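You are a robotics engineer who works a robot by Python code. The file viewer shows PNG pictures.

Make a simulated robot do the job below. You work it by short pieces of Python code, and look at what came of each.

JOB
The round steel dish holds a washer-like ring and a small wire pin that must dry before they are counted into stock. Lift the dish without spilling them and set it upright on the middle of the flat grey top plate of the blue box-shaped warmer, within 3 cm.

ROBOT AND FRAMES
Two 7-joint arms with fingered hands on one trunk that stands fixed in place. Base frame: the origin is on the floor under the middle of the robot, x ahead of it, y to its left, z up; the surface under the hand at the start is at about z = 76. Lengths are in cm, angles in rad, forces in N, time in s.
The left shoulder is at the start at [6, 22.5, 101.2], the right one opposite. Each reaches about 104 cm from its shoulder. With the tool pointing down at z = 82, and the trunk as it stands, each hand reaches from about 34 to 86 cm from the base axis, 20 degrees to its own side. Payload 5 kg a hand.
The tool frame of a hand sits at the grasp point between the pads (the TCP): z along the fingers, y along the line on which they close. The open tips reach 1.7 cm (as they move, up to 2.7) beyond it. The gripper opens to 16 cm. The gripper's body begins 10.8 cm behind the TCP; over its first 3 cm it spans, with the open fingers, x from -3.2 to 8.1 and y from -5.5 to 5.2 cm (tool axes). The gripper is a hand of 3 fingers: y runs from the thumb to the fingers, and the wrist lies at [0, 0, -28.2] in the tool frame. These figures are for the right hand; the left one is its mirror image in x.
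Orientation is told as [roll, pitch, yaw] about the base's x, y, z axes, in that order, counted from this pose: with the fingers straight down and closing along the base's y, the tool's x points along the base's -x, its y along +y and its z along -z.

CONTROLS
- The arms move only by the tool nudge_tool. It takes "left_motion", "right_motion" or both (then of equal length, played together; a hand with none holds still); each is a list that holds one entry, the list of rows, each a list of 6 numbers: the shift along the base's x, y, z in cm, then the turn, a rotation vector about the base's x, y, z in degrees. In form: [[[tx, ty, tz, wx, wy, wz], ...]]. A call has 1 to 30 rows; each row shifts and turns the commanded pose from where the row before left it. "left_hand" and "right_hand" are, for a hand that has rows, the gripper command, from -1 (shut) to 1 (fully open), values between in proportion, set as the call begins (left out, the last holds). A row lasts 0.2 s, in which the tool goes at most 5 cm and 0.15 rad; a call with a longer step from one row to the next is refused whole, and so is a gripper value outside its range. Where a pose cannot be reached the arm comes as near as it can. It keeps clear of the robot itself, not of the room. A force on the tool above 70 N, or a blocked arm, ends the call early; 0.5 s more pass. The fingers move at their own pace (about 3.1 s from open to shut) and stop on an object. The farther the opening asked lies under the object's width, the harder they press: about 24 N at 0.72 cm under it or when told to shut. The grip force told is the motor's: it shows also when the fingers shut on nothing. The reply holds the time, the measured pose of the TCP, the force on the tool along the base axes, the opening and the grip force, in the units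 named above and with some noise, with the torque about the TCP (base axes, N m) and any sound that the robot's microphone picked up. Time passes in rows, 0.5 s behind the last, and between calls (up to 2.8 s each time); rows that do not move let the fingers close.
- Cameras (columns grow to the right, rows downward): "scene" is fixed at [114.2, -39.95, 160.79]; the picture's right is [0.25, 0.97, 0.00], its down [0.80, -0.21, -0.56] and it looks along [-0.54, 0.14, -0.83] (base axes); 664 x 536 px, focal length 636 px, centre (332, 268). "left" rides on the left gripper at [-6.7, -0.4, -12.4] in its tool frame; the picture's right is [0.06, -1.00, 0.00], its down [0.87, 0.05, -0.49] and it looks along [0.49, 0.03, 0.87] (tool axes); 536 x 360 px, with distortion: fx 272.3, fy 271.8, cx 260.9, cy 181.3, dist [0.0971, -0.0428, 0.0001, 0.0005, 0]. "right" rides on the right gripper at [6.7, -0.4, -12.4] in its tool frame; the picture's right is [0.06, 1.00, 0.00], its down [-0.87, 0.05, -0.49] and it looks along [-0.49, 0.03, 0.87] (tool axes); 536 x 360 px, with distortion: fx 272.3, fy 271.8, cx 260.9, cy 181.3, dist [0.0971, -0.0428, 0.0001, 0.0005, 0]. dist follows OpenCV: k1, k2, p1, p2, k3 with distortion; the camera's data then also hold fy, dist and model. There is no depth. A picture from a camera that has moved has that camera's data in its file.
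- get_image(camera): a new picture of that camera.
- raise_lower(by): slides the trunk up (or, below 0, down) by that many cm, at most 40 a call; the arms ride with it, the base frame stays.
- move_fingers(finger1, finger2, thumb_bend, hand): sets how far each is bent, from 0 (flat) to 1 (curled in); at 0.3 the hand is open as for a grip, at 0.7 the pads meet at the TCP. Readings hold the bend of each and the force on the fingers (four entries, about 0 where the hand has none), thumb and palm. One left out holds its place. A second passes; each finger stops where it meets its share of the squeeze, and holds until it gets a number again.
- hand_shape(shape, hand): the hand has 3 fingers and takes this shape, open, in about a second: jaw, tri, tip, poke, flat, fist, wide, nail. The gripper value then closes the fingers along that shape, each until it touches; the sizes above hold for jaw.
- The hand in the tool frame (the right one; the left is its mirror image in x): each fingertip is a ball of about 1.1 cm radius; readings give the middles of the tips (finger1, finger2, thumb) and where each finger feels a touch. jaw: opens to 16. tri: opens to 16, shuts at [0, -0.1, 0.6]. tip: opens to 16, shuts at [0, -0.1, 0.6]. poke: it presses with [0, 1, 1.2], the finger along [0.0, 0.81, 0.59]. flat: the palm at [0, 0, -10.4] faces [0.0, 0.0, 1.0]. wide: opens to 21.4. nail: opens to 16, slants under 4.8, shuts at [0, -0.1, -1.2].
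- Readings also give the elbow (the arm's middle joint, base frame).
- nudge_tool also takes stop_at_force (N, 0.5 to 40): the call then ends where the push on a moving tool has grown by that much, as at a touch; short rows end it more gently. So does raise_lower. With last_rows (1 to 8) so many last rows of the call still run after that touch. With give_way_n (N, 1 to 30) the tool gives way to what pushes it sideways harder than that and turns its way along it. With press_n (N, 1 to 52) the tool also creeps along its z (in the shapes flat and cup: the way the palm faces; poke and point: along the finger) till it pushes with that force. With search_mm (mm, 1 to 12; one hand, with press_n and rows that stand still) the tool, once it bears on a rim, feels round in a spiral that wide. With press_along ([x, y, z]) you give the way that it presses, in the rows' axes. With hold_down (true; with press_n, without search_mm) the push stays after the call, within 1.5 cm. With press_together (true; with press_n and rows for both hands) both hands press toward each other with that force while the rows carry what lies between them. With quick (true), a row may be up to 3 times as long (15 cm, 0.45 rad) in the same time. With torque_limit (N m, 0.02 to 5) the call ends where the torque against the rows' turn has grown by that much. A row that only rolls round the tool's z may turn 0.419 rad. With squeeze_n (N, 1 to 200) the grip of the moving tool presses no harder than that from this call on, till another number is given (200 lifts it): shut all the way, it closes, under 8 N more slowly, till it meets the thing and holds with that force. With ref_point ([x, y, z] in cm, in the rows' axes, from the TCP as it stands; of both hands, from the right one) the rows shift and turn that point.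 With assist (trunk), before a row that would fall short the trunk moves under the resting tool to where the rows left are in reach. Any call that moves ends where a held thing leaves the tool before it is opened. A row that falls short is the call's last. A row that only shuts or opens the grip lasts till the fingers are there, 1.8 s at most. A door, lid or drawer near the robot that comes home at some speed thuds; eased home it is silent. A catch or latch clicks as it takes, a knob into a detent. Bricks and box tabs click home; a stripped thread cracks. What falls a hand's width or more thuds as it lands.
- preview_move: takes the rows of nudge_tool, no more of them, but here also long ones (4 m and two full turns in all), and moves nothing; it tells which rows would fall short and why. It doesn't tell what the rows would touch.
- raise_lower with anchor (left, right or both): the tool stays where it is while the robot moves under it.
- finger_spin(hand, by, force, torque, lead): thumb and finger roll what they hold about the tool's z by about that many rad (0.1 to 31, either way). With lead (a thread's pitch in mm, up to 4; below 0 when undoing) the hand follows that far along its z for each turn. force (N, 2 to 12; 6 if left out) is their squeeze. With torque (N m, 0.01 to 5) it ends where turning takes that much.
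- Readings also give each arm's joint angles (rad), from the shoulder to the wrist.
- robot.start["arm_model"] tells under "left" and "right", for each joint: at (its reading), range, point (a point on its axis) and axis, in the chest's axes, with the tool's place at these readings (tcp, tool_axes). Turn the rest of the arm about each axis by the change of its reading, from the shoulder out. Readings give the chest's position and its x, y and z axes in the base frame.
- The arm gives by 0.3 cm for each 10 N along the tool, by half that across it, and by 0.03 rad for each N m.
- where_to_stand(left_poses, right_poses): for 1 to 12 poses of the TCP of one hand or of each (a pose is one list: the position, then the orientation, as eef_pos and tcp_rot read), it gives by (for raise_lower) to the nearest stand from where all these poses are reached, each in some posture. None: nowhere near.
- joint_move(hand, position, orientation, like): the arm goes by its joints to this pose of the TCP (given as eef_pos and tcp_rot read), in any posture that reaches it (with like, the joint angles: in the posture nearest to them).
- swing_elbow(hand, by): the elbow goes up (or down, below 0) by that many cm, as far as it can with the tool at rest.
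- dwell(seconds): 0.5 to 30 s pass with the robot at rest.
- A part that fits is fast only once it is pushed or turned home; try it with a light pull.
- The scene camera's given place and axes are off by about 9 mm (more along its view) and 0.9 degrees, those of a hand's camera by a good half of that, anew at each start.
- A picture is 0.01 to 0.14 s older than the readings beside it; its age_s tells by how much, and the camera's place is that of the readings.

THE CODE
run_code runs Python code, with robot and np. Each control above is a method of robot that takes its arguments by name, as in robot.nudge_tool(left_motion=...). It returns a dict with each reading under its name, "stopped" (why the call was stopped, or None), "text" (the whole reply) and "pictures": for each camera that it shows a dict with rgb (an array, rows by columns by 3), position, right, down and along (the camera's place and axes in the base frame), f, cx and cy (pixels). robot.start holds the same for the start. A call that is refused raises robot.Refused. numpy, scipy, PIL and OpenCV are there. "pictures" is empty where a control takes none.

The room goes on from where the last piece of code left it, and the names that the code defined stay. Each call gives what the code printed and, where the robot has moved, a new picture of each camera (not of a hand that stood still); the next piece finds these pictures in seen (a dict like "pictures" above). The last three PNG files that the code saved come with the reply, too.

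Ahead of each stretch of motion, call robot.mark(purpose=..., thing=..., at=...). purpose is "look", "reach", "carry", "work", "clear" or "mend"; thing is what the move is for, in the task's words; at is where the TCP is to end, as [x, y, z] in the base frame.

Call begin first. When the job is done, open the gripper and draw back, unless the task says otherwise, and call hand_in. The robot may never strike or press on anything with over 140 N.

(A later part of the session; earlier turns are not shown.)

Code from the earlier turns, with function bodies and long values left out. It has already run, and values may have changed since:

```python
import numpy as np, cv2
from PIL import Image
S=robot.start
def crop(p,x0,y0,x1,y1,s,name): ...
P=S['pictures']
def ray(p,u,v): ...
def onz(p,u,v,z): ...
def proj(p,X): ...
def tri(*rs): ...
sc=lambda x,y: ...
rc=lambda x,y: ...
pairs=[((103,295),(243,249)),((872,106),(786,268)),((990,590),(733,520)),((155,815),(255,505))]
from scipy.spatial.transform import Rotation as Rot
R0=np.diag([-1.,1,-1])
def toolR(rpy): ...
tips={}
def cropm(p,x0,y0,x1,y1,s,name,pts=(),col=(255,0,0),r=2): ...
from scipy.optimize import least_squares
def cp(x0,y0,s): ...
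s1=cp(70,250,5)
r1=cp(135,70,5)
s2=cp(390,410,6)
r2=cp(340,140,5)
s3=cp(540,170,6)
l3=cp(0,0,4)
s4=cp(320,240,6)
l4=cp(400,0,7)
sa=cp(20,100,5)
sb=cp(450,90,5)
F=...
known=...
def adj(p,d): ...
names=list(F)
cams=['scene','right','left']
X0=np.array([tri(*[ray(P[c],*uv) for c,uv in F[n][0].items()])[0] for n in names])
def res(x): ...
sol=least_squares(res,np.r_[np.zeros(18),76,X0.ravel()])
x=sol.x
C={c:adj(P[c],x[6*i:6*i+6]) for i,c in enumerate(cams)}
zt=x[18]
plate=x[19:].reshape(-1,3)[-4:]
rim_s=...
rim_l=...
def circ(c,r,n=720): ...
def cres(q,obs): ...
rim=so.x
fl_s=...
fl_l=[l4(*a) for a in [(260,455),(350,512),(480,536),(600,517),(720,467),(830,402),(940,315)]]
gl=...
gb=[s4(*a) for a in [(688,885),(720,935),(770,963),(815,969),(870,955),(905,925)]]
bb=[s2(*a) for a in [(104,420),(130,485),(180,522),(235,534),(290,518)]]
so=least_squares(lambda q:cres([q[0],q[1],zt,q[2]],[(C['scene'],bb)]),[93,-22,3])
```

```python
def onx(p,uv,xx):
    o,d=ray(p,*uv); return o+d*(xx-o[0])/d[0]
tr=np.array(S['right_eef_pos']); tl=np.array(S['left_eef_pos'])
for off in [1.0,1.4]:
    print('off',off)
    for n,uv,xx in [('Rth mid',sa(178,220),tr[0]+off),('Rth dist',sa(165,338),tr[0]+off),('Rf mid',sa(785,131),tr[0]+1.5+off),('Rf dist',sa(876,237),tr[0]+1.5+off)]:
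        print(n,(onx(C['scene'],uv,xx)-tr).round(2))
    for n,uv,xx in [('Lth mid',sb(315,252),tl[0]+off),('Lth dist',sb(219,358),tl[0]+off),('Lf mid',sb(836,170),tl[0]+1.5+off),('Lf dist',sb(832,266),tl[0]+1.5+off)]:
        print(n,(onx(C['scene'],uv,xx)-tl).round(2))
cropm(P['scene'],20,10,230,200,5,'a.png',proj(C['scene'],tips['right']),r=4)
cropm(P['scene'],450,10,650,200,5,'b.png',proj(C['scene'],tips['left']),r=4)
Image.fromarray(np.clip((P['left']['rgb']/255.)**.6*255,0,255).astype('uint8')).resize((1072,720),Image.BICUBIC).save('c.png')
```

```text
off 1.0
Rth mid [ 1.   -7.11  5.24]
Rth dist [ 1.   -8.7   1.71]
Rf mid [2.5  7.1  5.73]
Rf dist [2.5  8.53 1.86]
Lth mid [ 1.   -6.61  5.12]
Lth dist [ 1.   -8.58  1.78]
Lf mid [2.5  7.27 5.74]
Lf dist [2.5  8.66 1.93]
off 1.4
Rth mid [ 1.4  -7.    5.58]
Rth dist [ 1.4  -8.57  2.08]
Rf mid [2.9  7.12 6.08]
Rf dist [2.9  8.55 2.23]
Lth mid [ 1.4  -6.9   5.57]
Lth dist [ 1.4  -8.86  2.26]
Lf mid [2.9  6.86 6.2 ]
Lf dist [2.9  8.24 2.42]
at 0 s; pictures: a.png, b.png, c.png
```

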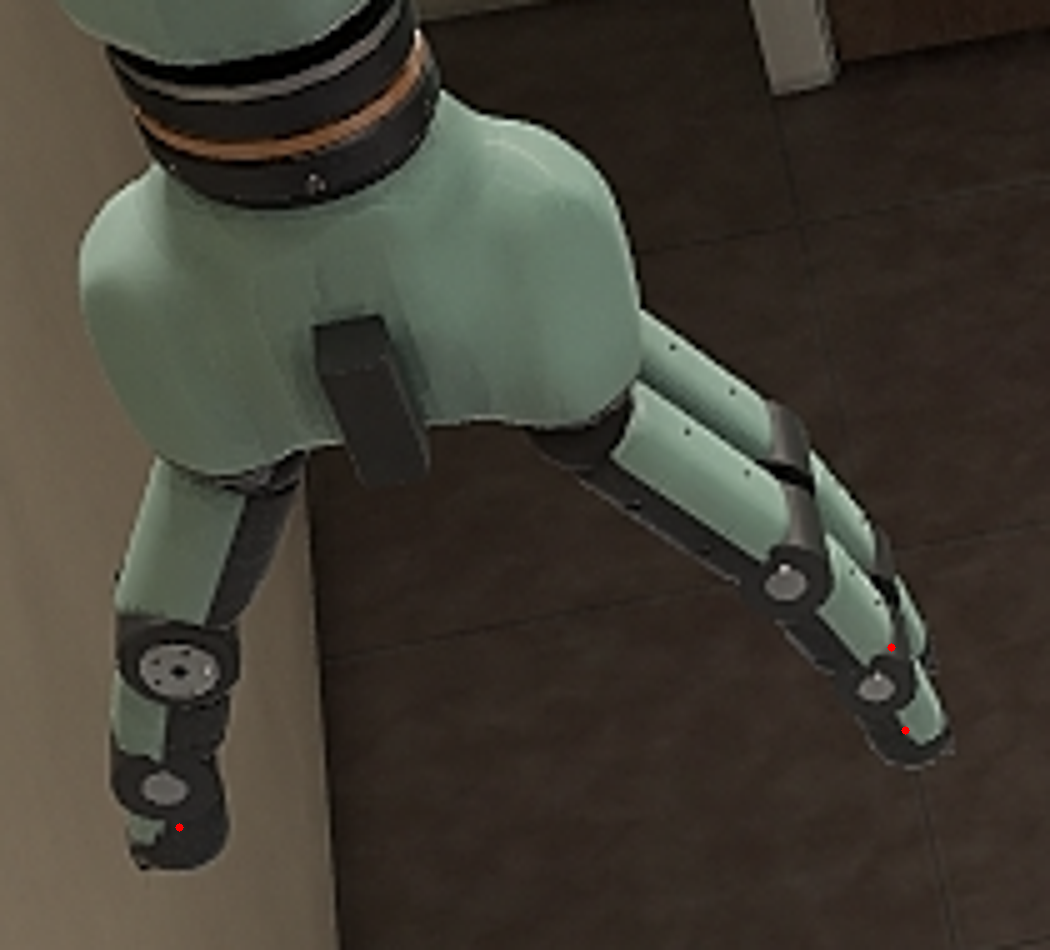

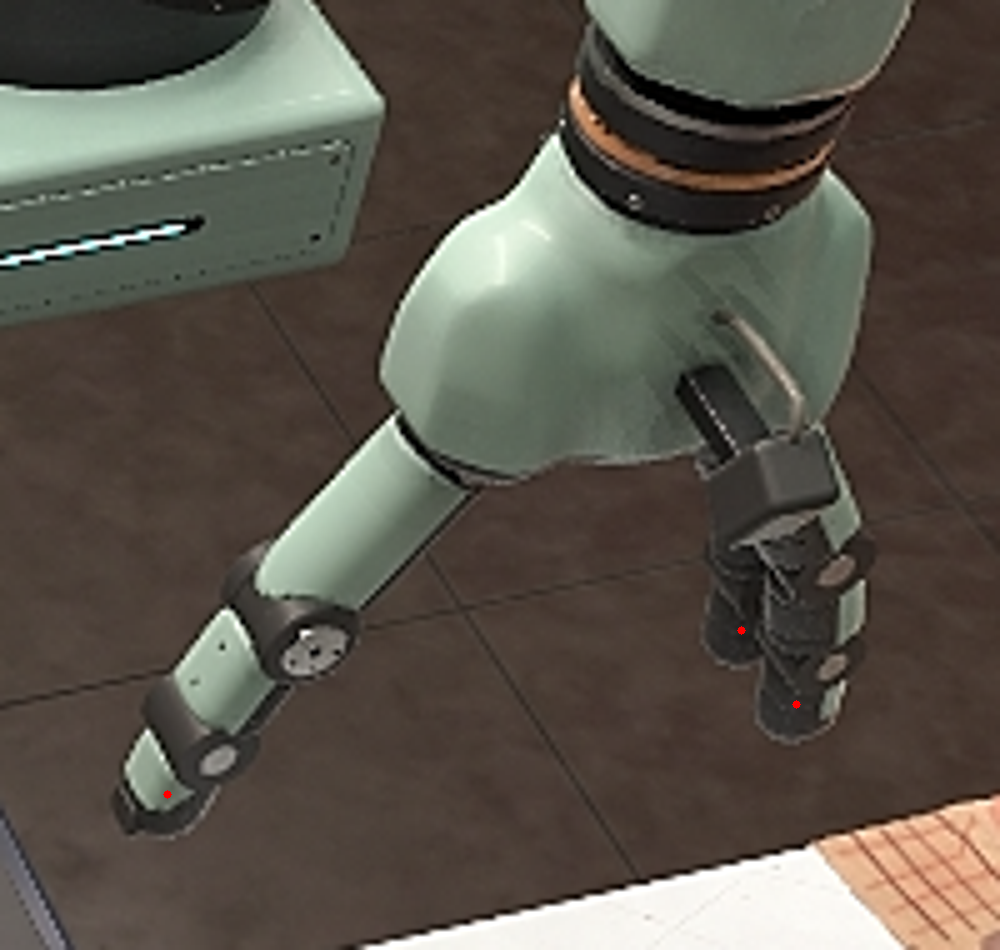

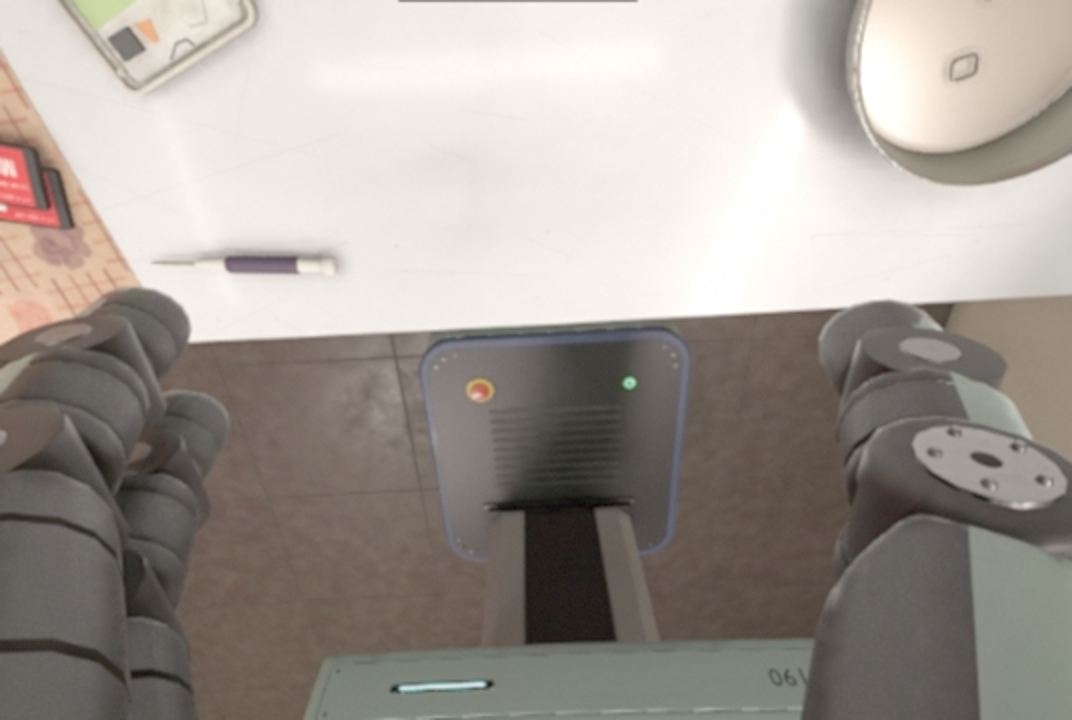

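```python
dish=np.array([68.41,-19.53]); pc=plate.mean(0)
def Rt(tilt,yaw): return Rot.from_euler('z',yaw,degrees=True)*Rot.from_euler('y',-tilt,degrees=True)
for tilt in [0,8,12,15,20]:
    g=np.r_[dish,78.8]; up=g+[0,0,10]; ov=np.r_[pc[:2],88.8]; dn=np.r_[pc[:2],84.3]
    R1=Rt(tilt,0); R2=Rt(tilt,-15)
    rows=[list(up-tr)+list(np.degrees(R1.as_rotvec())),list(g-up)+[0,0,0],list(up-g)+[0,0,0],list(ov-up)+[0,0,-15],list(dn-ov)+[0,0,0],[0,0,8,0,0,0]]
    r=robot.preview_move(right_motion=[rows]); print(tilt,r['text'])
    print((R1.as_matrix()@R0)[:,2])
```

```text
0 right hand would fall short: row 4, 5, 6 (row 4: the arm is stretched; short by 7.8 cm and 0.07 rad; no clear posture reaches the last pose from here; it does with the tool turned by [-0.14, -0.506, 0.0] rad about the base axes; with assist the robot looks for a place from which the rows are in reach)
right fingertips at the last pose, as now bent (base frame): [[81.8, -38.8, 91.6], [84.7, -39.6, 91.6], [78.5, -56.8, 91.8]]
[ 0.  0. -1.]
8 right hand would fall short: row 4, 6 (row 4: the arm is stretched; short by 1.5 cm and 0.017 rad; the last pose is in reach with the trunk moved by 10.0 cm; with assist the robot looks for a place from which the rows are in reach)
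right fingertips at the last pose, as now bent (base frame): [[81.9, -38.8, 91.4], [84.8, -39.6, 91.8], [78.6, -56.8, 91.8]]
[ 0.1391731   0.         -0.99026807]
12 every row is in reach
right fingertips at the last pose, as now bent (base frame): [[82.0, -38.8, 91.3], [84.8, -39.6, 91.9], [78.6, -56.8, 91.8]]
[ 0.20791169  0.         -0.9781476 ]
15 every row is in reach
right fingertips at the last pose, as now bent (base frame): [[82.0, -38.9, 91.2], [84.8, -39.6, 92.0], [78.6, -56.8, 91.8]]
[ 0.25881905  0.         -0.96592583]
20 every row is in reach
right fingertips at the last pose, as now bent (base frame): [[82.1, -38.9, 91.1], [84.8, -39.6, 92.2], [78.7, -56.8, 91.8]]
[ 0.34202014  0.         -0.93969262]
at 0 s; pictures: scene
```

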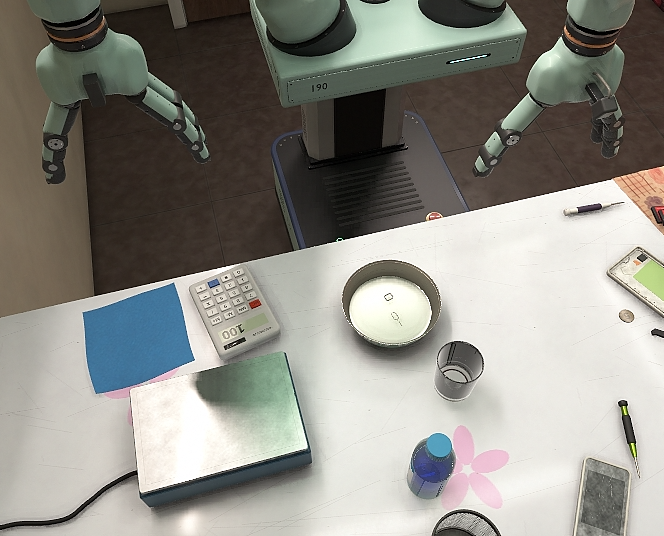

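```python
def rows_to(dp,rv=(0,0,0),n=10):
    t=np.linspace(0,1,n+1); s=3*t**2-2*t**3; ds=np.diff(s)
    return [[float(a) for a in np.r_[np.array(dp)*d,np.array(rv)*d]] for d in ds]
def show(r,h='right'):
    print('stopped',r['stopped'],'t',r['time'])
    for k in ['eef_pos','tcp_rot','wrist_force','moment','width','gripper_force','shape','bend','finger forces','fingertips','joint angles','elbow']:
        print(' ',k,r.get(h+'_'+k))
pre=np.array([68.6,-19.5,87.5])
robot.mark(purpose='reach',thing='round steel dish',at=[68.6,-19.5,78.8])
r=robot.hand_shape(shape='wide',hand='right'); show(r)
rows=rows_to(pre-np.array(r['right_eef_pos']),(0,-15,0),14)
print(robot.preview_move(right_motion=[rows])['text'])
r=robot.nudge_tool(right_motion=[rows],right_hand=0.76); print(r['text'])
```

```text
stopped None t 0.9
  eef_pos [52.95, -51.14, 103.67]
  tcp_rot [0.0, 0.0, 0.0]
  wrist_force [-0.2, 0.3, -0.2]
  moment [-0.03, 0.0, -0.03]
  width 21.2
  gripper_force 0.0
  shape wide
  bend [0.08, 0.08, 0.0]
  finger forces [0.1, 0.0, 0.1, 0.0, 0.0, 0.1]
  fingertips [[1.49, 11.78, -1.14], [-1.5, 11.81, -1.1], [0.0, -11.9, -1.53]]
  joint angles [0.384, 0.264, 0.061, 1.395, -0.85, 1.653, -2.342]
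  elbow [19.2, -40.16, 134.86]
every row is in reach
right fingertips at the last pose, as now bent (base frame): [[66.9, -7.7, 88.2], [69.8, -7.7, 89.0], [68.2, -31.4, 88.9]]
time: 4.2
left_eef_pos: [61.93, 3.86, 97.93]
left_tcp_rot: [0.0, 0.0, 0.0]
left_wrist_force: [0.2, -0.1, 0.1]
left_moment: [-0.02, 0.0, 0.03]
left_width: 15.98
left_gripper_force: 0.0
left_shape: jaw
left_bend: [0.3, 0.3, 0.3]
left_finger forces: [0.0, 0.0, 0.0, 0.1, 0.1, 0.1]
left_fingertips: [[-1.48, 9.12, 0.61], [1.53, 9.02, 0.53], [0.06, -9.18, 0.48]]
left_joint angles: [-0.583, 0.689, -0.244, 1.34, -0.614, 1.503, 1.583]
left_elbow: [30.17, 18.26, 133.13]
right_eef_pos: [68.66, -19.5, 87.47]
right_tcp_rot: [-0.001, -0.26, 0.0]
right_wrist_force: [-0.4, 0.1, 0.1]
right_moment: [-0.01, 0.01, -0.03]
right_width: 18.82
right_gripper_force: 0.2
right_shape: wide
right_bend: [0.19, 0.19, 0.11]
right_finger forces: [0.0, 0.0, 0.0, 0.1, 0.0, 0.0]
right_fingertips: [[1.42, 10.52, -0.32], [-1.51, 10.51, -0.3], [-0.04, -10.61, -0.42]]
right_joint angles: [-0.044, 0.607, 0.127, 1.648, -0.902, 0.908, -1.257]
right_elbow: [32.04, -31.4, 130.79]
right joints allow a turn about the tool's z of: [6.283, -1.92]
trunk travel left (down, up): [-40.0, 19.0]
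chest position: [0.03, -0.08, 101.2]
chest axes: [[1.0, 0.0, -0.0001], [0.0, 1.0, 0.0], [0.0001, 0.0, 1.0]]
at 4 s; pictures: scene, right
```

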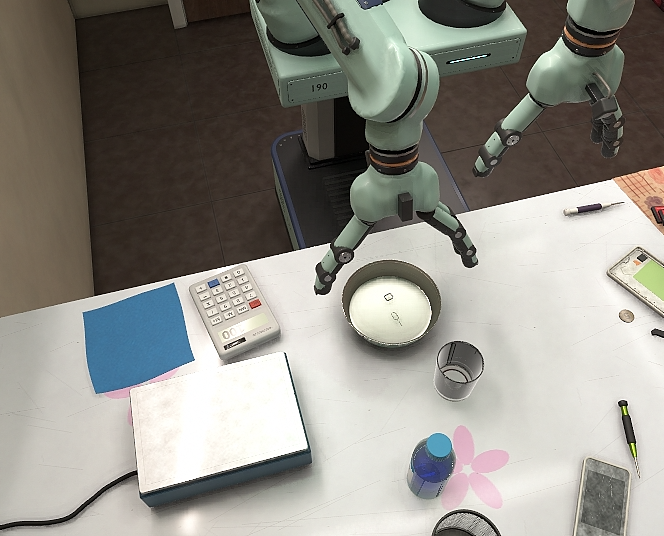

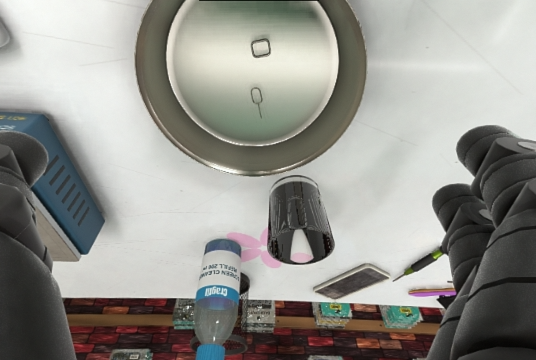

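```python
P1=dict(seen)
def axes(p): return np.stack([p['right'],p['down'],p['along']],1)
def handcam(p,d=None):
    d=x[6:12] if d is None else d
    M=axes(p)@axes(P['right']).T
    return adj(p,np.r_[M@d[:3],M@d[3:]])
c1=handcam(P1['right'])
cropm(P1['right'],120,0,390,280,4,'a.png',np.r_[proj(c1,circ(rim[:3],rim[3],90)),proj(c1,circ([68.43,-19.53,76.67],6.41,90)),proj(c1,np.array([[66.11,-19.11,76.71],[94.51,-17.15,76.1]]))])
t1=np.array(r['right_eef_pos'])+np.array(r['right_fingertips'])@toolR(r['right_tcp_rot']).T
print(t1)
cropm(P1['scene'],300,190,500,360,5,'b.png',proj(C['scene'],t1),r=4)
```

```text
[[ 67.20816498  -8.97968526  87.40402383]
 [ 70.04482666  -8.98970526  88.13795172]
 [ 68.5879542  -30.1095747   87.89642021]]
at 4 s; pictures: a.png, b.png
```

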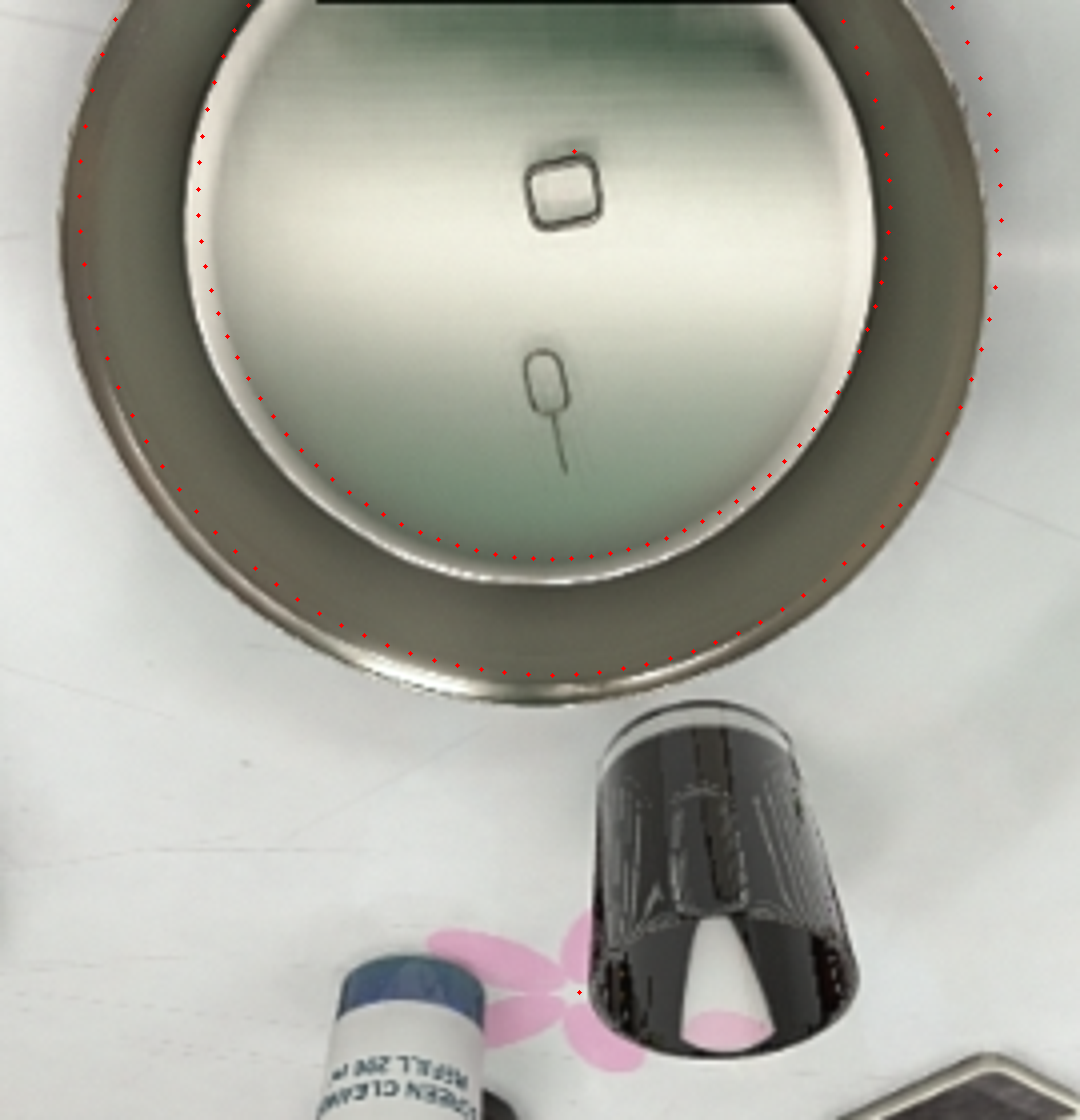

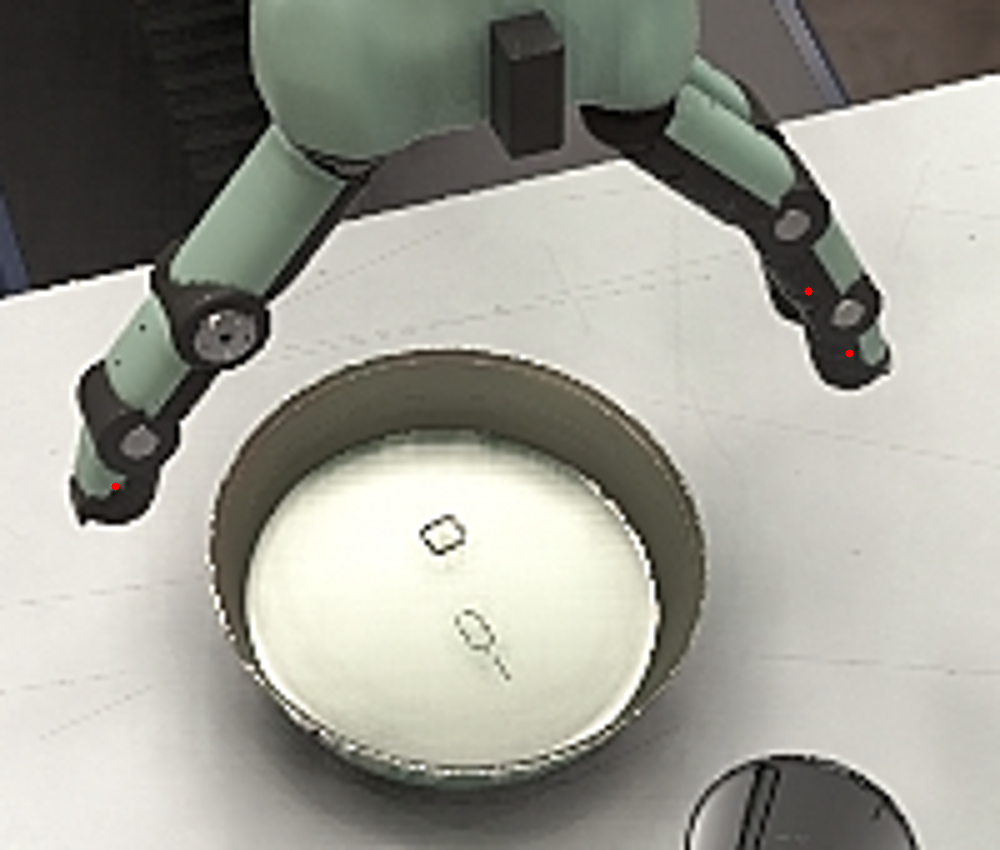

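```python
h1=cp(120,0,4); s5=cp(300,190,5)
rim_h=[h1(*a) for a in [(110,5),(72,110),(58,230),(75,360),(130,480),(200,568),(300,640),(420,692),(540,709),(660,695),(780,642),(880,555),(950,440),(988,280),(975,130),(925,10)]]
fl_h=[h1(*a) for a in [(255,8),(205,90),(183,215),(203,340),(270,455),(380,545),(480,580),(550,585),(660,560),(770,487),(845,380),(877,250),(860,115),(805,12)]]
F['ring'][0]['r1']=h1(564,193); F['fl'][0]['r1']=h1(570,993)
F['pin']=({'scene':s4(450,457),'r1':h1(546,382)},0.35,.2)
F['pintip']=({'scene':s4(493,516),'r1':h1(567,473)},0.35,.2)
names=[n for n in F if not n in('p0','p1','p2','p3')]+['p0','p1','p2','p3']
known2=known+[(t1[2],s5(113,486)),(t1[1],s5(848,352))]
def getC(x):
    C={c:adj(P[c],x[6*i:6*i+6]) for i,c in enumerate(cams)}
    C['r1']=handcam(P1['right'],x[6:12]); return C
C0=getC(x)
X0=np.array([tri(*[ray(C0[c],*uv) for c,uv in F[n][0].items()])[0] for n in names])
def res2(y):
    C=getC(y); zt=y[18]; cx,cy,zr,rr,zf,rf=y[19:25]; X=y[25:].reshape(-1,3); r=[]
    for i,c in enumerate(cams):
        k=1 if i==0 else .55
        r+=list(y[6*i:6*i+3]/(0.7*k))+list(y[6*i+3:6*i+6]/(np.radians(.7)*k))
    r.append((zt-76)/0.7)
    for n,Xi in zip(names,X):
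        o,h,sg=F[n]
        for c,uv in o.items(): r+=list((proj(C[c],Xi)[0]-uv)/0.6)
        if h is not None: r.append((Xi[2]-zt-h)/sg)
    zs=X[-4:,2]; r+=list((zs-zs.mean())/.05)
    for Xk,uv in known2: r+=list((proj(C['scene'],Xk)[0]-uv)/1.5)
    r+=list(cres(np.array([cx,cy,zr,rr]),[(C['scene'],rim_s),(C['left'],rim_l),(C['r1'],rim_h)])/.12)
    r+=list(cres(np.array([cx,cy,zf,rf]),[(C['scene'],fl_s),(C['left'],fl_l),(C['r1'],fl_h)])/.1)
    return np.array(r)
sol=least_squares(res2,np.r_[x[:19],68.4,-19.5,79.5,7.55,76.7,6.4,X0.ravel()])
y=sol.x; print(sol.cost,y[:18].reshape(3,6).round(4),'table',y[18],'dish',y[19:25])
for n,Xi in zip(names,y[25:].reshape(-1,3)): print(n,Xi.round(2))
cov=np.linalg.inv(sol.jac.T@sol.jac); print(np.sqrt(np.diag(cov))[18:25].round(2))
print(res2(y).round(1)); C2=getC(y); print(y[25:].reshape(-1,3)[-4:].mean(0))
cropm(P1['right'],0,0,536,300,2,'a.png',np.r_[proj(C2['r1'],circ([y[19],y[20],y[21]],y[22],90)),proj(C2['r1'],t1),proj(C2['r1'],y[25:].reshape(-1,3)[-3:-1])])
```

```text
42.6331513223679 [[ 1.0073e+00 -6.3370e-01  1.0038e+00 -9.7000e-03  1.5100e-02 -1.1600e-02]
 [ 3.5660e-01  4.2380e-01 -4.6700e-01  9.0000e-03 -1.4000e-02 -4.1000e-03]
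 [ 3.3810e-01 -3.3370e-01 -4.5630e-01 -2.3000e-03 -4.0000e-03  1.0000e-03]] table 76.49279489944647 dish [ 68.75119669 -19.68888951  80.11957997   7.52453564  77.22264443
   6.35807851]
c1 [ 55.59 -65.87  76.54]
c2 [ 53.95 -51.36  76.59]
c3 [ 68.51 -50.15  76.52]
c4 [ 70.16 -64.68  76.62]
bk [ 56.63 -45.19  77.76]
rk [ 62.41 -39.61  78.08]
dot [ 56.23 -43.05  77.87]
spk [ 60.75 -66.88  76.48]
fl [ 94.53 -17.39  76.45]
ring [ 66.52 -19.22  77.33]
tip [58.93 26.37 76.79]
pu1 [58.41 17.57 77.03]
pu2 [58.67 21.97 76.99]
chip [70.22 23.07 76.67]
or [70.79 21.76 76.63]
gr [70.91 24.35 76.44]
pin [ 70.05 -19.37  77.23]
pintip [ 72.03 -18.85  77.3 ]
p0 [ 73.73 -58.49  82.35]
p1 [ 73.75 -37.31  82.31]
p2 [ 88.05 -37.33  82.37]
p3 [ 87.98 -58.54  82.37]
[0.22 0.16 0.09 0.21 0.03 0.22 0.04]
[ 1.4 -0.9  1.4 -0.8  1.2 -0.9  0.9  1.1 -1.2  1.3 -2.1 -0.6  0.9 -0.9
 -1.2 -0.3 -0.6  0.1  0.7  0.3 -0.3 -0.3  0.2 -0.5 -0.3 -0.1  0.2  0.1
 -0.3 -0.3 -0.2  0.2  0.3 -0.6 -0.2 -0.1  0.3  0.1 -0.1  0.1 -0.  -0.1
  0.  -0.3  0.2  0.3 -0.  -0.3  0.2  0.3 -0.   0.1 -0.4 -0.2  0.4 -0.2
 -0.9 -0.7 -0.5  0.   1.   1.9 -0.9  0.5  0.8 -0.3 -0.2 -0.3 -0.4  2.4
  0.3 -0.1  0.2 -0.  -0.   0.6 -0.1  0.4  0.  -0.2 -0.2 -0.4 -0.1 -0.3
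 -0.4  0.1 -0.   0.1 -0.   0.2 -0.1  0.1 -0.  -0.6  0.2 -0.4  0.1  0.1
  0.9  0.1 -0.4  1.9  0.6  0.9 -0.1 -0.6  2.3  0.2 -0.1 -0.2  0.1 -0.9
 -0.6  0.8  1.2  1.3 -0.3 -1.9 -0.5 -0.3  0.4  0.7 -0.9 -0.1 -0.7  0.4
  0.4 -0.1  0.8 -0.5  0.8  0.6  0.1 -0.2  0.2 -0.1 -0.2  0.4  0.1  0.3
  0.  -0.2 -0.3 -1.9 -1.1  0.1  0.5  0.2 -0.1  0.7 -0.3 -0.7 -1.2 -0.
  0.3 -0.4 -0.2 -0.6  0.1  0.3  0.4  0.1  0.5 -0.   0.1 -0.  -0.3 -0.3
  1.   0.3 -0.1  0.  -0.1  0.1 -0.5  0.2  0.7  1.1  0.7  0.1 -0.4 -0.2
  0.5  1.  -0.4  0.6  0.   0.   0.1  0.4  0.2  0.   0.  -0.3 -0.1 -0.2
  0.1 -0.1 -0.7 -0.3  0.8 -0.1  0.3 -0.1  0.  -0.2  0.1  0.4  0.4 -0.5
 -1.  -0.7 -0.2  0.5  0.7]
[ 80.87878122 -47.91883382  82.34857935]
at 4 s; pictures: a.png
```

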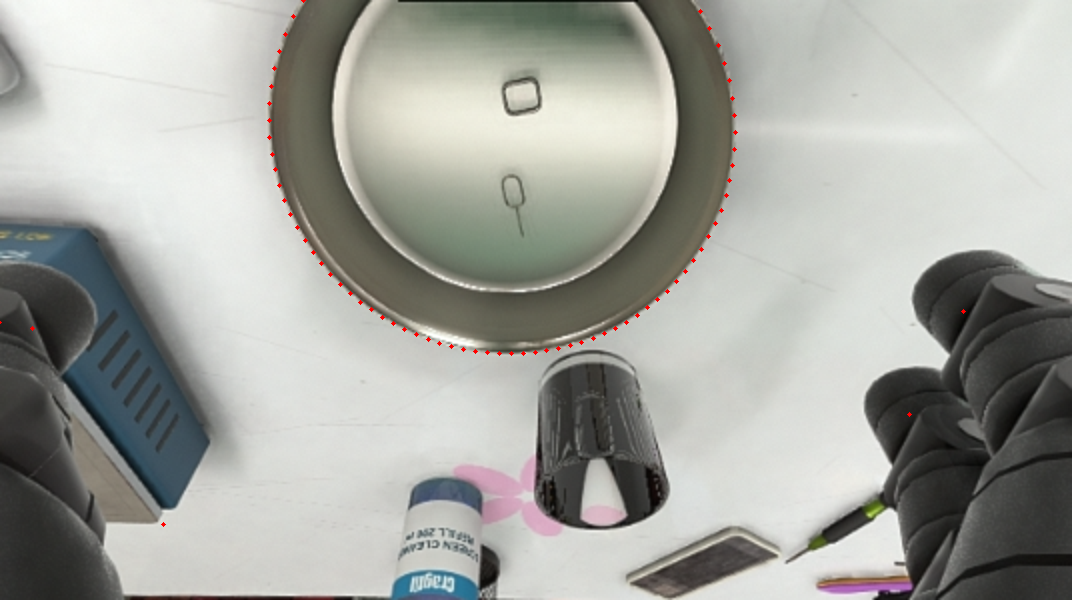

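```python
g=np.array([69.0,-19.65,79.2])
robot.mark(purpose='reach',thing='round steel dish',at=g.tolist())
r=robot.nudge_tool(right_motion=[rows_to(g-np.array(r['right_eef_pos']),n=8)]); show(r)
if r['stopped'] is None and np.linalg.norm(r['right_wrist_force'])<2.5:
    r=robot.nudge_tool(right_motion=[[[0]*6]*3],right_hand=-1,squeeze_n=14); print(r['text'])
```

```text
stopped None t 6.2
  eef_pos [68.9, -19.7, 79.23]
  tcp_rot [0.001, -0.262, 0.0]
  wrist_force [0.3, 0.3, -0.1]
  moment [0.02, 0.0, 0.03]
  width 18.82
  gripper_force 0.0
  shape wide
  bend [0.19, 0.19, 0.11]
  finger forces [0.1, 0.0, 0.0, 0.0, 0.0, 0.0]
  fingertips [[1.42, 10.52, -0.32], [-1.51, 10.51, -0.3], [-0.04, -10.61, -0.42]]
  joint angles [-0.028, 0.719, 0.075, 1.695, -0.941, 0.717, -1.119]
  elbow [35.34, -31.01, 127.61]
time: 9.4
left_eef_pos: [61.95, 3.86, 97.91]
left_tcp_rot: [0.0, 0.0, 0.0]
left_wrist_force: [0.8, 0.6, 0.4]
left_mean force: [-0.05, 0.01, -0.19]
left_moment: [0.02, -0.02, 0.0]
left_width: 15.98
left_gripper_force: 0.1
left_shape: jaw
left_bend: [0.3, 0.3, 0.3]
left_finger forces: [0.0, 0.1, 0.0, 0.1, 0.0, 0.0]
left_fingertips: [[-1.48, 9.12, 0.61], [1.53, 9.02, 0.53], [0.06, -9.18, 0.48]]
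left_joint angles: [-0.583, 0.689, -0.244, 1.34, -0.614, 1.503, 1.581]
left_elbow: [30.17, 18.26, 133.13]
right_eef_pos: [68.99, -19.57, 79.09]
right_tcp_rot: [0.001, -0.26, 0.0]
right_wrist_force: [-1.0, -1.0, -0.1]
right_mean force: [0.04, -0.1, 0.18]
right_moment: [0.0, -0.03, 0.02]
right_width: 13.45
right_gripper_force: 14.0
right_shape: wide
right_bend: [0.38, 0.36, 0.35]
right_finger forces: [7.5, 9.6, 0.1, 0.1, 17.0, 0.0]
right_fingertips: [[1.46, 7.5, 0.54], [-1.53, 7.83, 0.59], [0.0, -8.39, 0.52]]
right_touch: [[1.29, 6.96, -0.97], [-1.38, 7.21, -0.63], [-0.18, -7.45, -1.0]]
right_joint angles: [-0.03, 0.719, 0.075, 1.693, -0.941, 0.719, -1.121]
right_elbow: [35.25, -30.63, 127.5]
right joints allow a turn about the tool's z of: [5.934, -1.92]
trunk travel left (down, up): [-40.0, 19.0]
chest position: [0.05, -0.08, 101.2]
chest axes: [[1.0, 0.0, -0.0003], [0.0, 1.0, 0.0], [0.0003, 0.0, 1.0]]
at 9 s; pictures: scene, right
```

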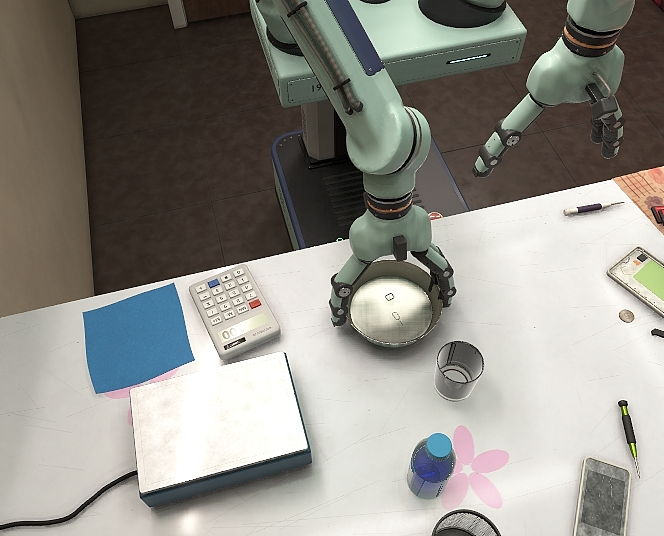

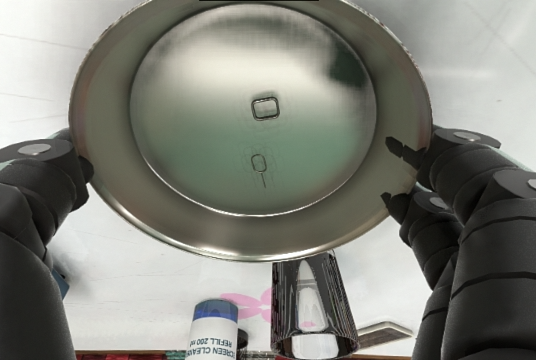

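```python
Pg=dict(seen); rg=r
robot.mark(purpose='carry',thing='round steel dish',at=[81.1,-47.9,85.0])
r=robot.nudge_tool(right_motion=[rows_to([0,0,8.7],n=9)+[[0]*6]*2]); print(r['text'])
```

```text
time: 12.4
left_eef_pos: [61.94, 3.85, 97.92]
left_tcp_rot: [0.0, 0.0, 0.0]
left_wrist_force: [0.7, 0.2, -0.2]
left_mean force: [0.03, 0.3, 0.07]
left_moment: [0.0, 0.01, -0.04]
left_width: 15.98
left_gripper_force: 0.0
left_shape: jaw
left_bend: [0.3, 0.3, 0.3]
left_finger forces: [0.0, 0.0, 0.0, 0.1, 0.0, 0.1]
left_fingertips: [[-1.48, 9.12, 0.61], [1.53, 9.02, 0.53], [0.06, -9.18, 0.48]]
left_joint angles: [-0.583, 0.689, -0.244, 1.34, -0.614, 1.503, 1.583]
left_elbow: [30.17, 18.26, 133.13]
right_eef_pos: [68.86, -19.46, 88.04]
right_tcp_rot: [0.001, -0.26, 0.0]
right_wrist_force: [-0.8, 0.4, -3.5]
right_mean force: [-0.05, -0.4, -3.01]
right_moment: [0.0, -0.01, -0.02]
right_width: 13.45
right_gripper_force: 13.9
right_shape: wide
right_bend: [0.38, 0.36, 0.35]
right_finger forces: [7.4, 9.6, 0.0, 0.0, 17.1, 0.0]
right_fingertips: [[1.46, 7.5, 0.54], [-1.53, 7.83, 0.59], [0.0, -8.39, 0.52]]
right_touch: [[1.23, 6.98, -1.03], [-1.41, 7.23, -0.68], [-0.19, -7.36, -0.98]]
right_joint angles: [-0.047, 0.604, 0.126, 1.635, -0.895, 0.922, -1.274]
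right_elbow: [31.91, -31.4, 130.74]
right joints allow a turn about the tool's z of: [6.283, -1.745]
trunk travel left (down, up): [-40.0, 19.0]
chest position: [0.05, -0.09, 101.2]
chest axes: [[1.0, 0.0, -0.0003], [0.0, 1.0, 0.0001], [0.0003, -0.0001, 1.0]]
at 12 s; pictures: scene, right
```

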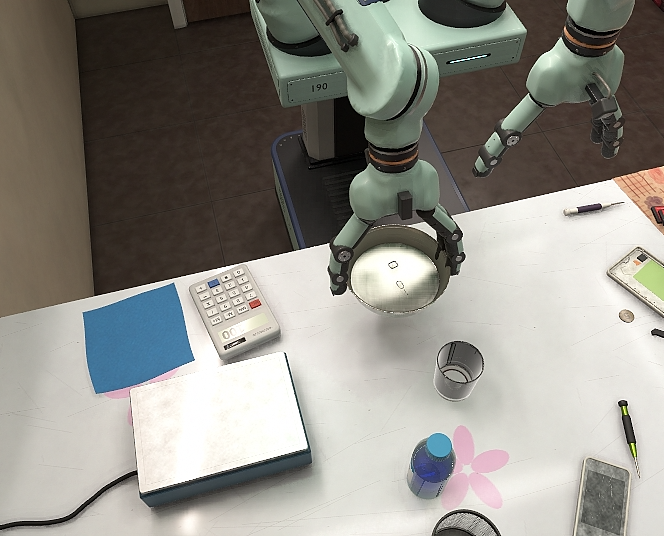

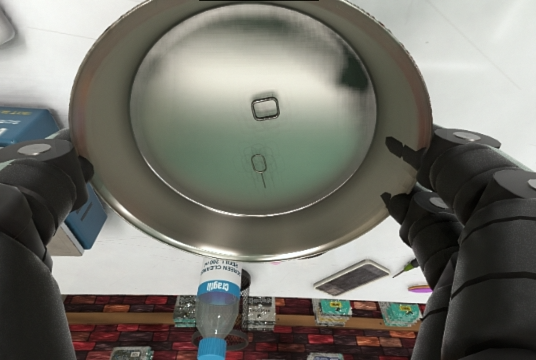

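```python
pc=y[25:].reshape(-1,3)[-4:].mean(0)
ov=np.array([pc[0]+0.25,pc[1]+0.1,87.6])
rows=rows_to(ov-np.array(r['right_eef_pos']),(0,0,-10),16)
pv=robot.preview_move(right_motion=[rows+[[0,0,-3,0,0,0],[0,0,12,0,0,0]]])['text']; print(pv)
if 'every row is in reach' in pv:
    r=robot.nudge_tool(right_motion=[rows+[[0]*6]*2]); show(r); print(r['right_mean force'],r['right_touch'])
```

```text
every row is in reach
right fingertips at the last pose, as now bent (base frame): [[81.3, -40.4, 95.5], [84.2, -40.6, 96.3], [79.9, -56.2, 96.0]]
stopped None t 16.1
  eef_pos [81.21, -47.98, 87.44]
  tcp_rot [-0.003, -0.262, -0.171]
  wrist_force [-0.2, 0.4, -3.0]
  moment [0.0, 0.01, -0.01]
  width 13.45
  gripper_force 14.1
  shape wide
  bend [0.38, 0.36, 0.36]
  finger forces [7.4, 9.9, 0.1, 0.1, 16.9, 0.0]
  fingertips [[1.46, 7.5, 0.54], [-1.53, 7.83, 0.59], [0.0, -8.39, 0.52]]
  joint angles [0.295, 0.942, 0.101, 0.726, -0.806, 1.346, -1.962]
  elbow [39.35, -38.56, 117.18]
[0.54, -0.27, -3.22] [[1.33, 7.02, -0.81], [-1.38, 7.22, -0.7], [-0.24, -7.4, -1.03]]
at 16 s; pictures: scene, right
```

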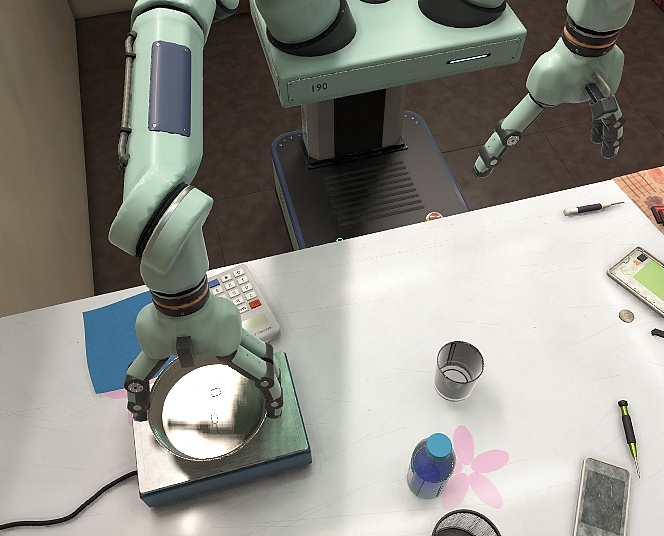

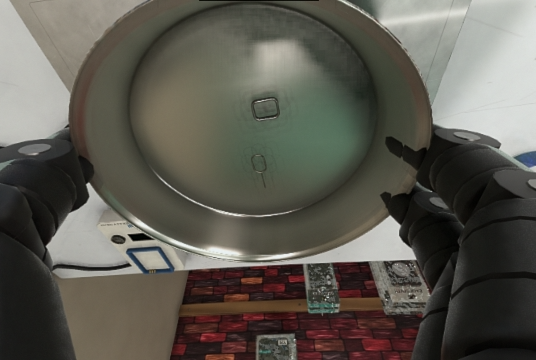

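```python
P2=dict(seen)
tcp=np.array(r['right_eef_pos'])
zr=y[21]+tcp[2]-79.09
cropm(P2['scene'],110,330,330,520,5,'a.png',np.r_[proj(C2['scene'],circ([pc[0],pc[1],zr],y[22],60)),proj(C2['scene'],y[25:].reshape(-1,3)[-4:])],r=3)
print(zr)
```

```text
88.46957996742273
at 16 s; pictures: a.png
```

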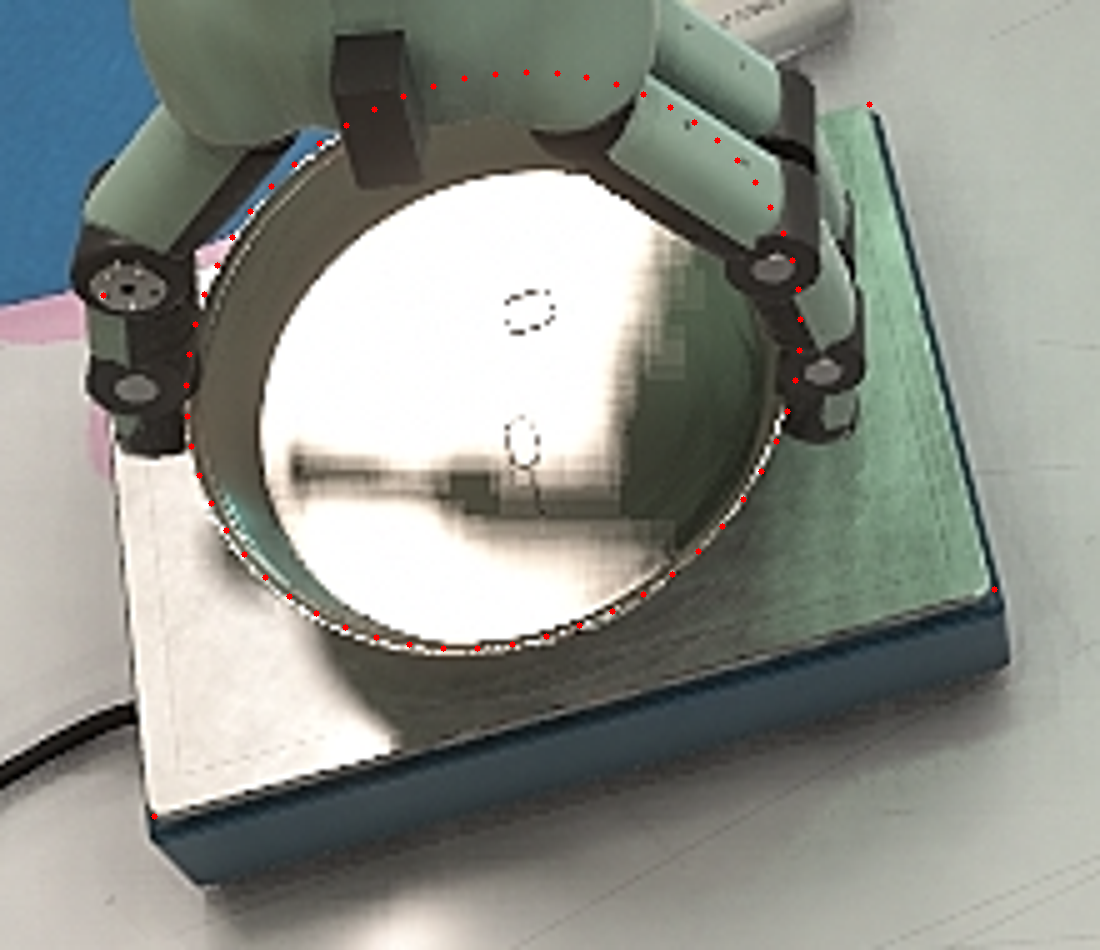

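```python
robot.mark(purpose='carry',thing='round steel dish',at=[81.1,-47.9,84.9])
rows=[[-0.03,0,-d,0,0,0] for d in [0.4,0.5,0.5,0.35]]+[[0,0,-0.17,0,0,0]]*9
r=robot.nudge_tool(right_motion=[rows],stop_at_force=3.0); print(r['text'])
```

```text
time: 18.4
left_eef_pos: [61.94, 3.84, 97.91]
left_tcp_rot: [0.0, 0.0, 0.0]
left_wrist_force: [-0.1, 0.7, 0.2]
left_moment: [-0.03, -0.02, 0.04]
left_width: 15.98
left_gripper_force: 0.0
left_shape: jaw
left_bend: [0.3, 0.3, 0.3]
left_finger forces: [0.0, 0.0, 0.1, 0.0, 0.0, 0.0]
left_fingertips: [[-1.48, 9.12, 0.61], [1.53, 9.02, 0.53], [0.06, -9.18, 0.48]]
left_joint angles: [-0.583, 0.689, -0.244, 1.34, -0.614, 1.503, 1.581]
left_elbow: [30.17, 18.26, 133.13]
right_eef_pos: [81.19, -48.14, 85.36]
right_tcp_rot: [-0.005, -0.262, -0.171]
right_wrist_force: [-0.4, 0.7, -2.4]
right_moment: [-0.01, 0.03, -0.04]
right_width: 13.44
right_gripper_force: 13.8
right_shape: wide
right_bend: [0.38, 0.36, 0.36]
right_finger forces: [7.5, 10.1, 0.0, 0.0, 16.7, 0.0]
right_fingertips: [[1.46, 7.5, 0.54], [-1.53, 7.83, 0.59], [0.0, -8.39, 0.52]]
right_touch: [[1.3, 6.98, -0.85], [-1.35, 7.23, -0.72], [-0.21, -7.4, -1.06]]
right_joint angles: [0.309, 0.953, 0.105, 0.759, -0.796, 1.292, -1.934]
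right_elbow: [39.45, -39.17, 116.26]
right joints allow a turn about the tool's z of: [5.411, -1.047]
trunk travel left (down, up): [-40.0, 19.0]
chest position: [0.04, -0.1, 101.2]
chest axes: [[1.0, 0.0, -0.0002], [0.0, 1.0, 0.0002], [0.0002, -0.0002, 1.0]]
stopped in row 9 (right hand): the force on the tool changed by as much as was asked; the commanded pose now lies on the row's line, as far along as the tool got
at 18 s; pictures: scene, right
```

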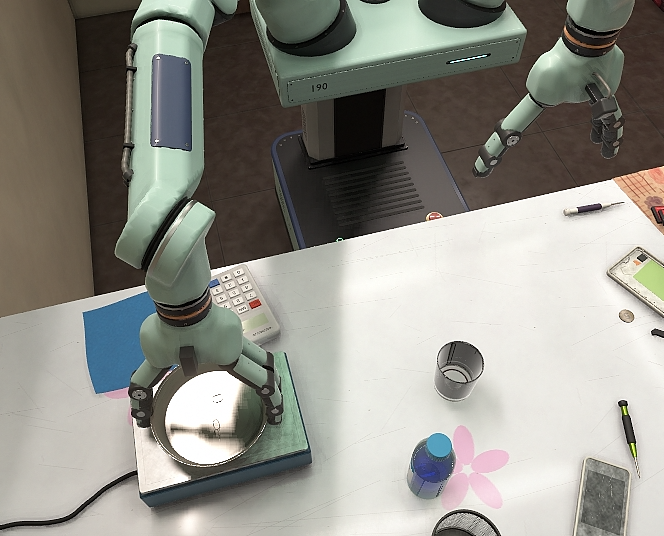

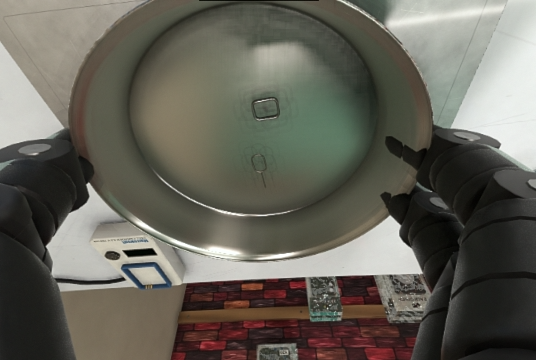

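```python
r=robot.nudge_tool(right_motion=[[[0,0,-0.09,0,0,0]]*2+[[0]*6]*3]); show(r); print(r['right_mean force'],r['right_touch'])
```

```text
stopped None t 19.4
  eef_pos [81.17, -48.11, 85.25]
  tcp_rot [-0.005, -0.262, -0.171]
  wrist_force [1.3, -1.5, 0.2]
  moment [0.04, 0.04, 0.01]
  width 13.44
  gripper_force 14.2
  shape wide
  bend [0.38, 0.36, 0.36]
  finger forces [6.6, 9.4, 0.0, 0.0, 17.0, 0.0]
  fingertips [[1.46, 7.5, 0.54], [-1.53, 7.83, 0.59], [0.0, -8.39, 0.52]]
  joint angles [0.309, 0.951, 0.105, 0.766, -0.796, 1.286, -1.93]
  elbow [39.48, -39.01, 116.59]
[1.2, -1.68, 0.19] [[1.37, 7.03, -0.91], [-1.42, 7.25, -0.71], [-0.19, -7.45, -0.98]]
at 19 s; pictures: scene
```

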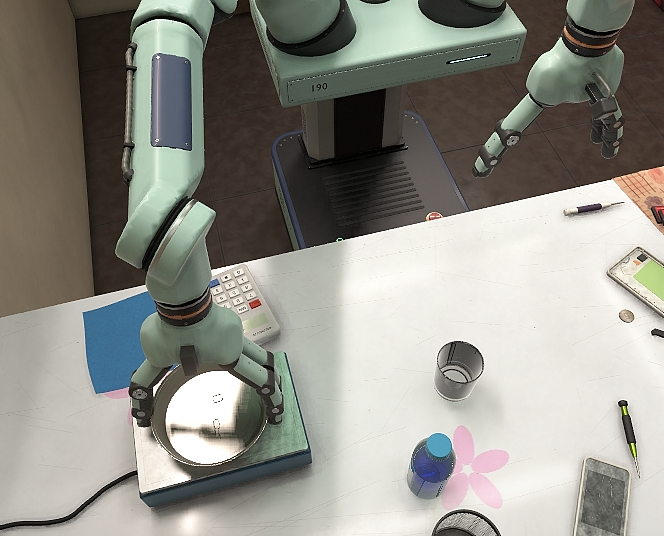

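```python
end=np.array([64.0,-47.0,101.0])
robot.mark(purpose='clear',thing='round steel dish',at=end.tolist())
r=robot.nudge_tool(right_motion=[[[0]*6]*2],right_hand=0.8); show(r)
if r['right_width']>18 and max(r['right_finger forces'])<1:
    p0=np.array(r['right_eef_pos']); n=14
    t=np.linspace(0,1,n+1); s=(3*t**2-2*t**3)[:,None]
    c1_,c2_=p0+[0,0,12],np.array([p0[0]-3,p0[1],end[2]])
    B=(1-s)**3*p0+3*(1-s)**2*s*c1_+3*(1-s)*s**2*c2_+s**3*end
    rows=[[float(a) for a in d]+[0,0,0] for d in np.diff(B,axis=0)]
    pv=robot.preview_move(right_motion=[rows])['text']; print(pv)
    if 'every row is in reach' in pv:
        r=robot.nudge_tool(right_motion=[rows]); print(r['text'])
```

```text
stopped None t 22.4
  eef_pos [81.19, -48.11, 85.23]
  tcp_rot [-0.003, -0.264, -0.171]
  wrist_force [0.1, -0.6, -0.3]
  moment [0.04, -0.02, 0.0]
  width 19.49
  gripper_force 0.1
  shape wide
  bend [0.18, 0.18, 0.04]
  finger forces [0.1, 0.1, 0.1, 0.0, 0.0, 0.0]
  fingertips [[1.47, 10.6, -0.39], [-1.52, 10.59, -0.33], [0.01, -10.89, -0.66]]
  joint angles [0.309, 0.951, 0.105, 0.764, -0.794, 1.286, -1.93]
  elbow [39.39, -38.79, 116.59]
every row is in reach
right fingertips at the last pose, as now bent (base frame): [[64.2, -36.2, 101.0], [67.1, -36.7, 101.8], [61.9, -57.6, 101.6]]
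time: 25.6
left_eef_pos: [61.93, 3.85, 97.92]
left_tcp_rot: [0.0, 0.0, 0.0]
left_wrist_force: [-0.7, 0.6, 0.7]
left_moment: [-0.01, 0.01, 0.0]
left_width: 15.98
left_gripper_force: 0.1
left_shape: jaw
left_bend: [0.3, 0.3, 0.3]
left_finger forces: [0.0, 0.0, 0.0, 0.1, 0.1, 0.1]
left_fingertips: [[-1.48, 9.12, 0.61], [1.53, 9.02, 0.53], [0.06, -9.18, 0.48]]
left_joint angles: [-0.583, 0.689, -0.244, 1.34, -0.614, 1.503, 1.581]
left_elbow: [30.17, 18.26, 133.13]
right_eef_pos: [63.91, -46.67, 101.0]
right_tcp_rot: [-0.002, -0.268, -0.171]
right_wrist_force: [0.2, 0.3, -0.5]
right_moment: [-0.01, -0.03, -0.03]
right_width: 19.5
right_gripper_force: 0.1
right_shape: wide
right_bend: [0.18, 0.18, 0.05]
right_finger forces: [0.0, 0.1, 0.1, 0.1, 0.0, 0.0]
right_fingertips: [[1.54, 10.66, -0.45], [-1.52, 10.59, -0.33], [0.01, -10.89, -0.66]]
right_joint angles: [0.309, 0.332, 0.094, 1.45, -0.738, 1.216, -1.855]
right_elbow: [22.08, -39.42, 134.08]
right joints allow a turn about the tool's z of: [6.283, -1.222]
trunk travel left (down, up): [-40.0, 19.0]
chest position: [0.03, -0.09, 101.2]
chest axes: [[1.0, 0.0, -0.0001], [0.0, 1.0, 0.0001], [0.0001, -0.0001, 1.0]]
at 26 s; pictures: scene, right
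```

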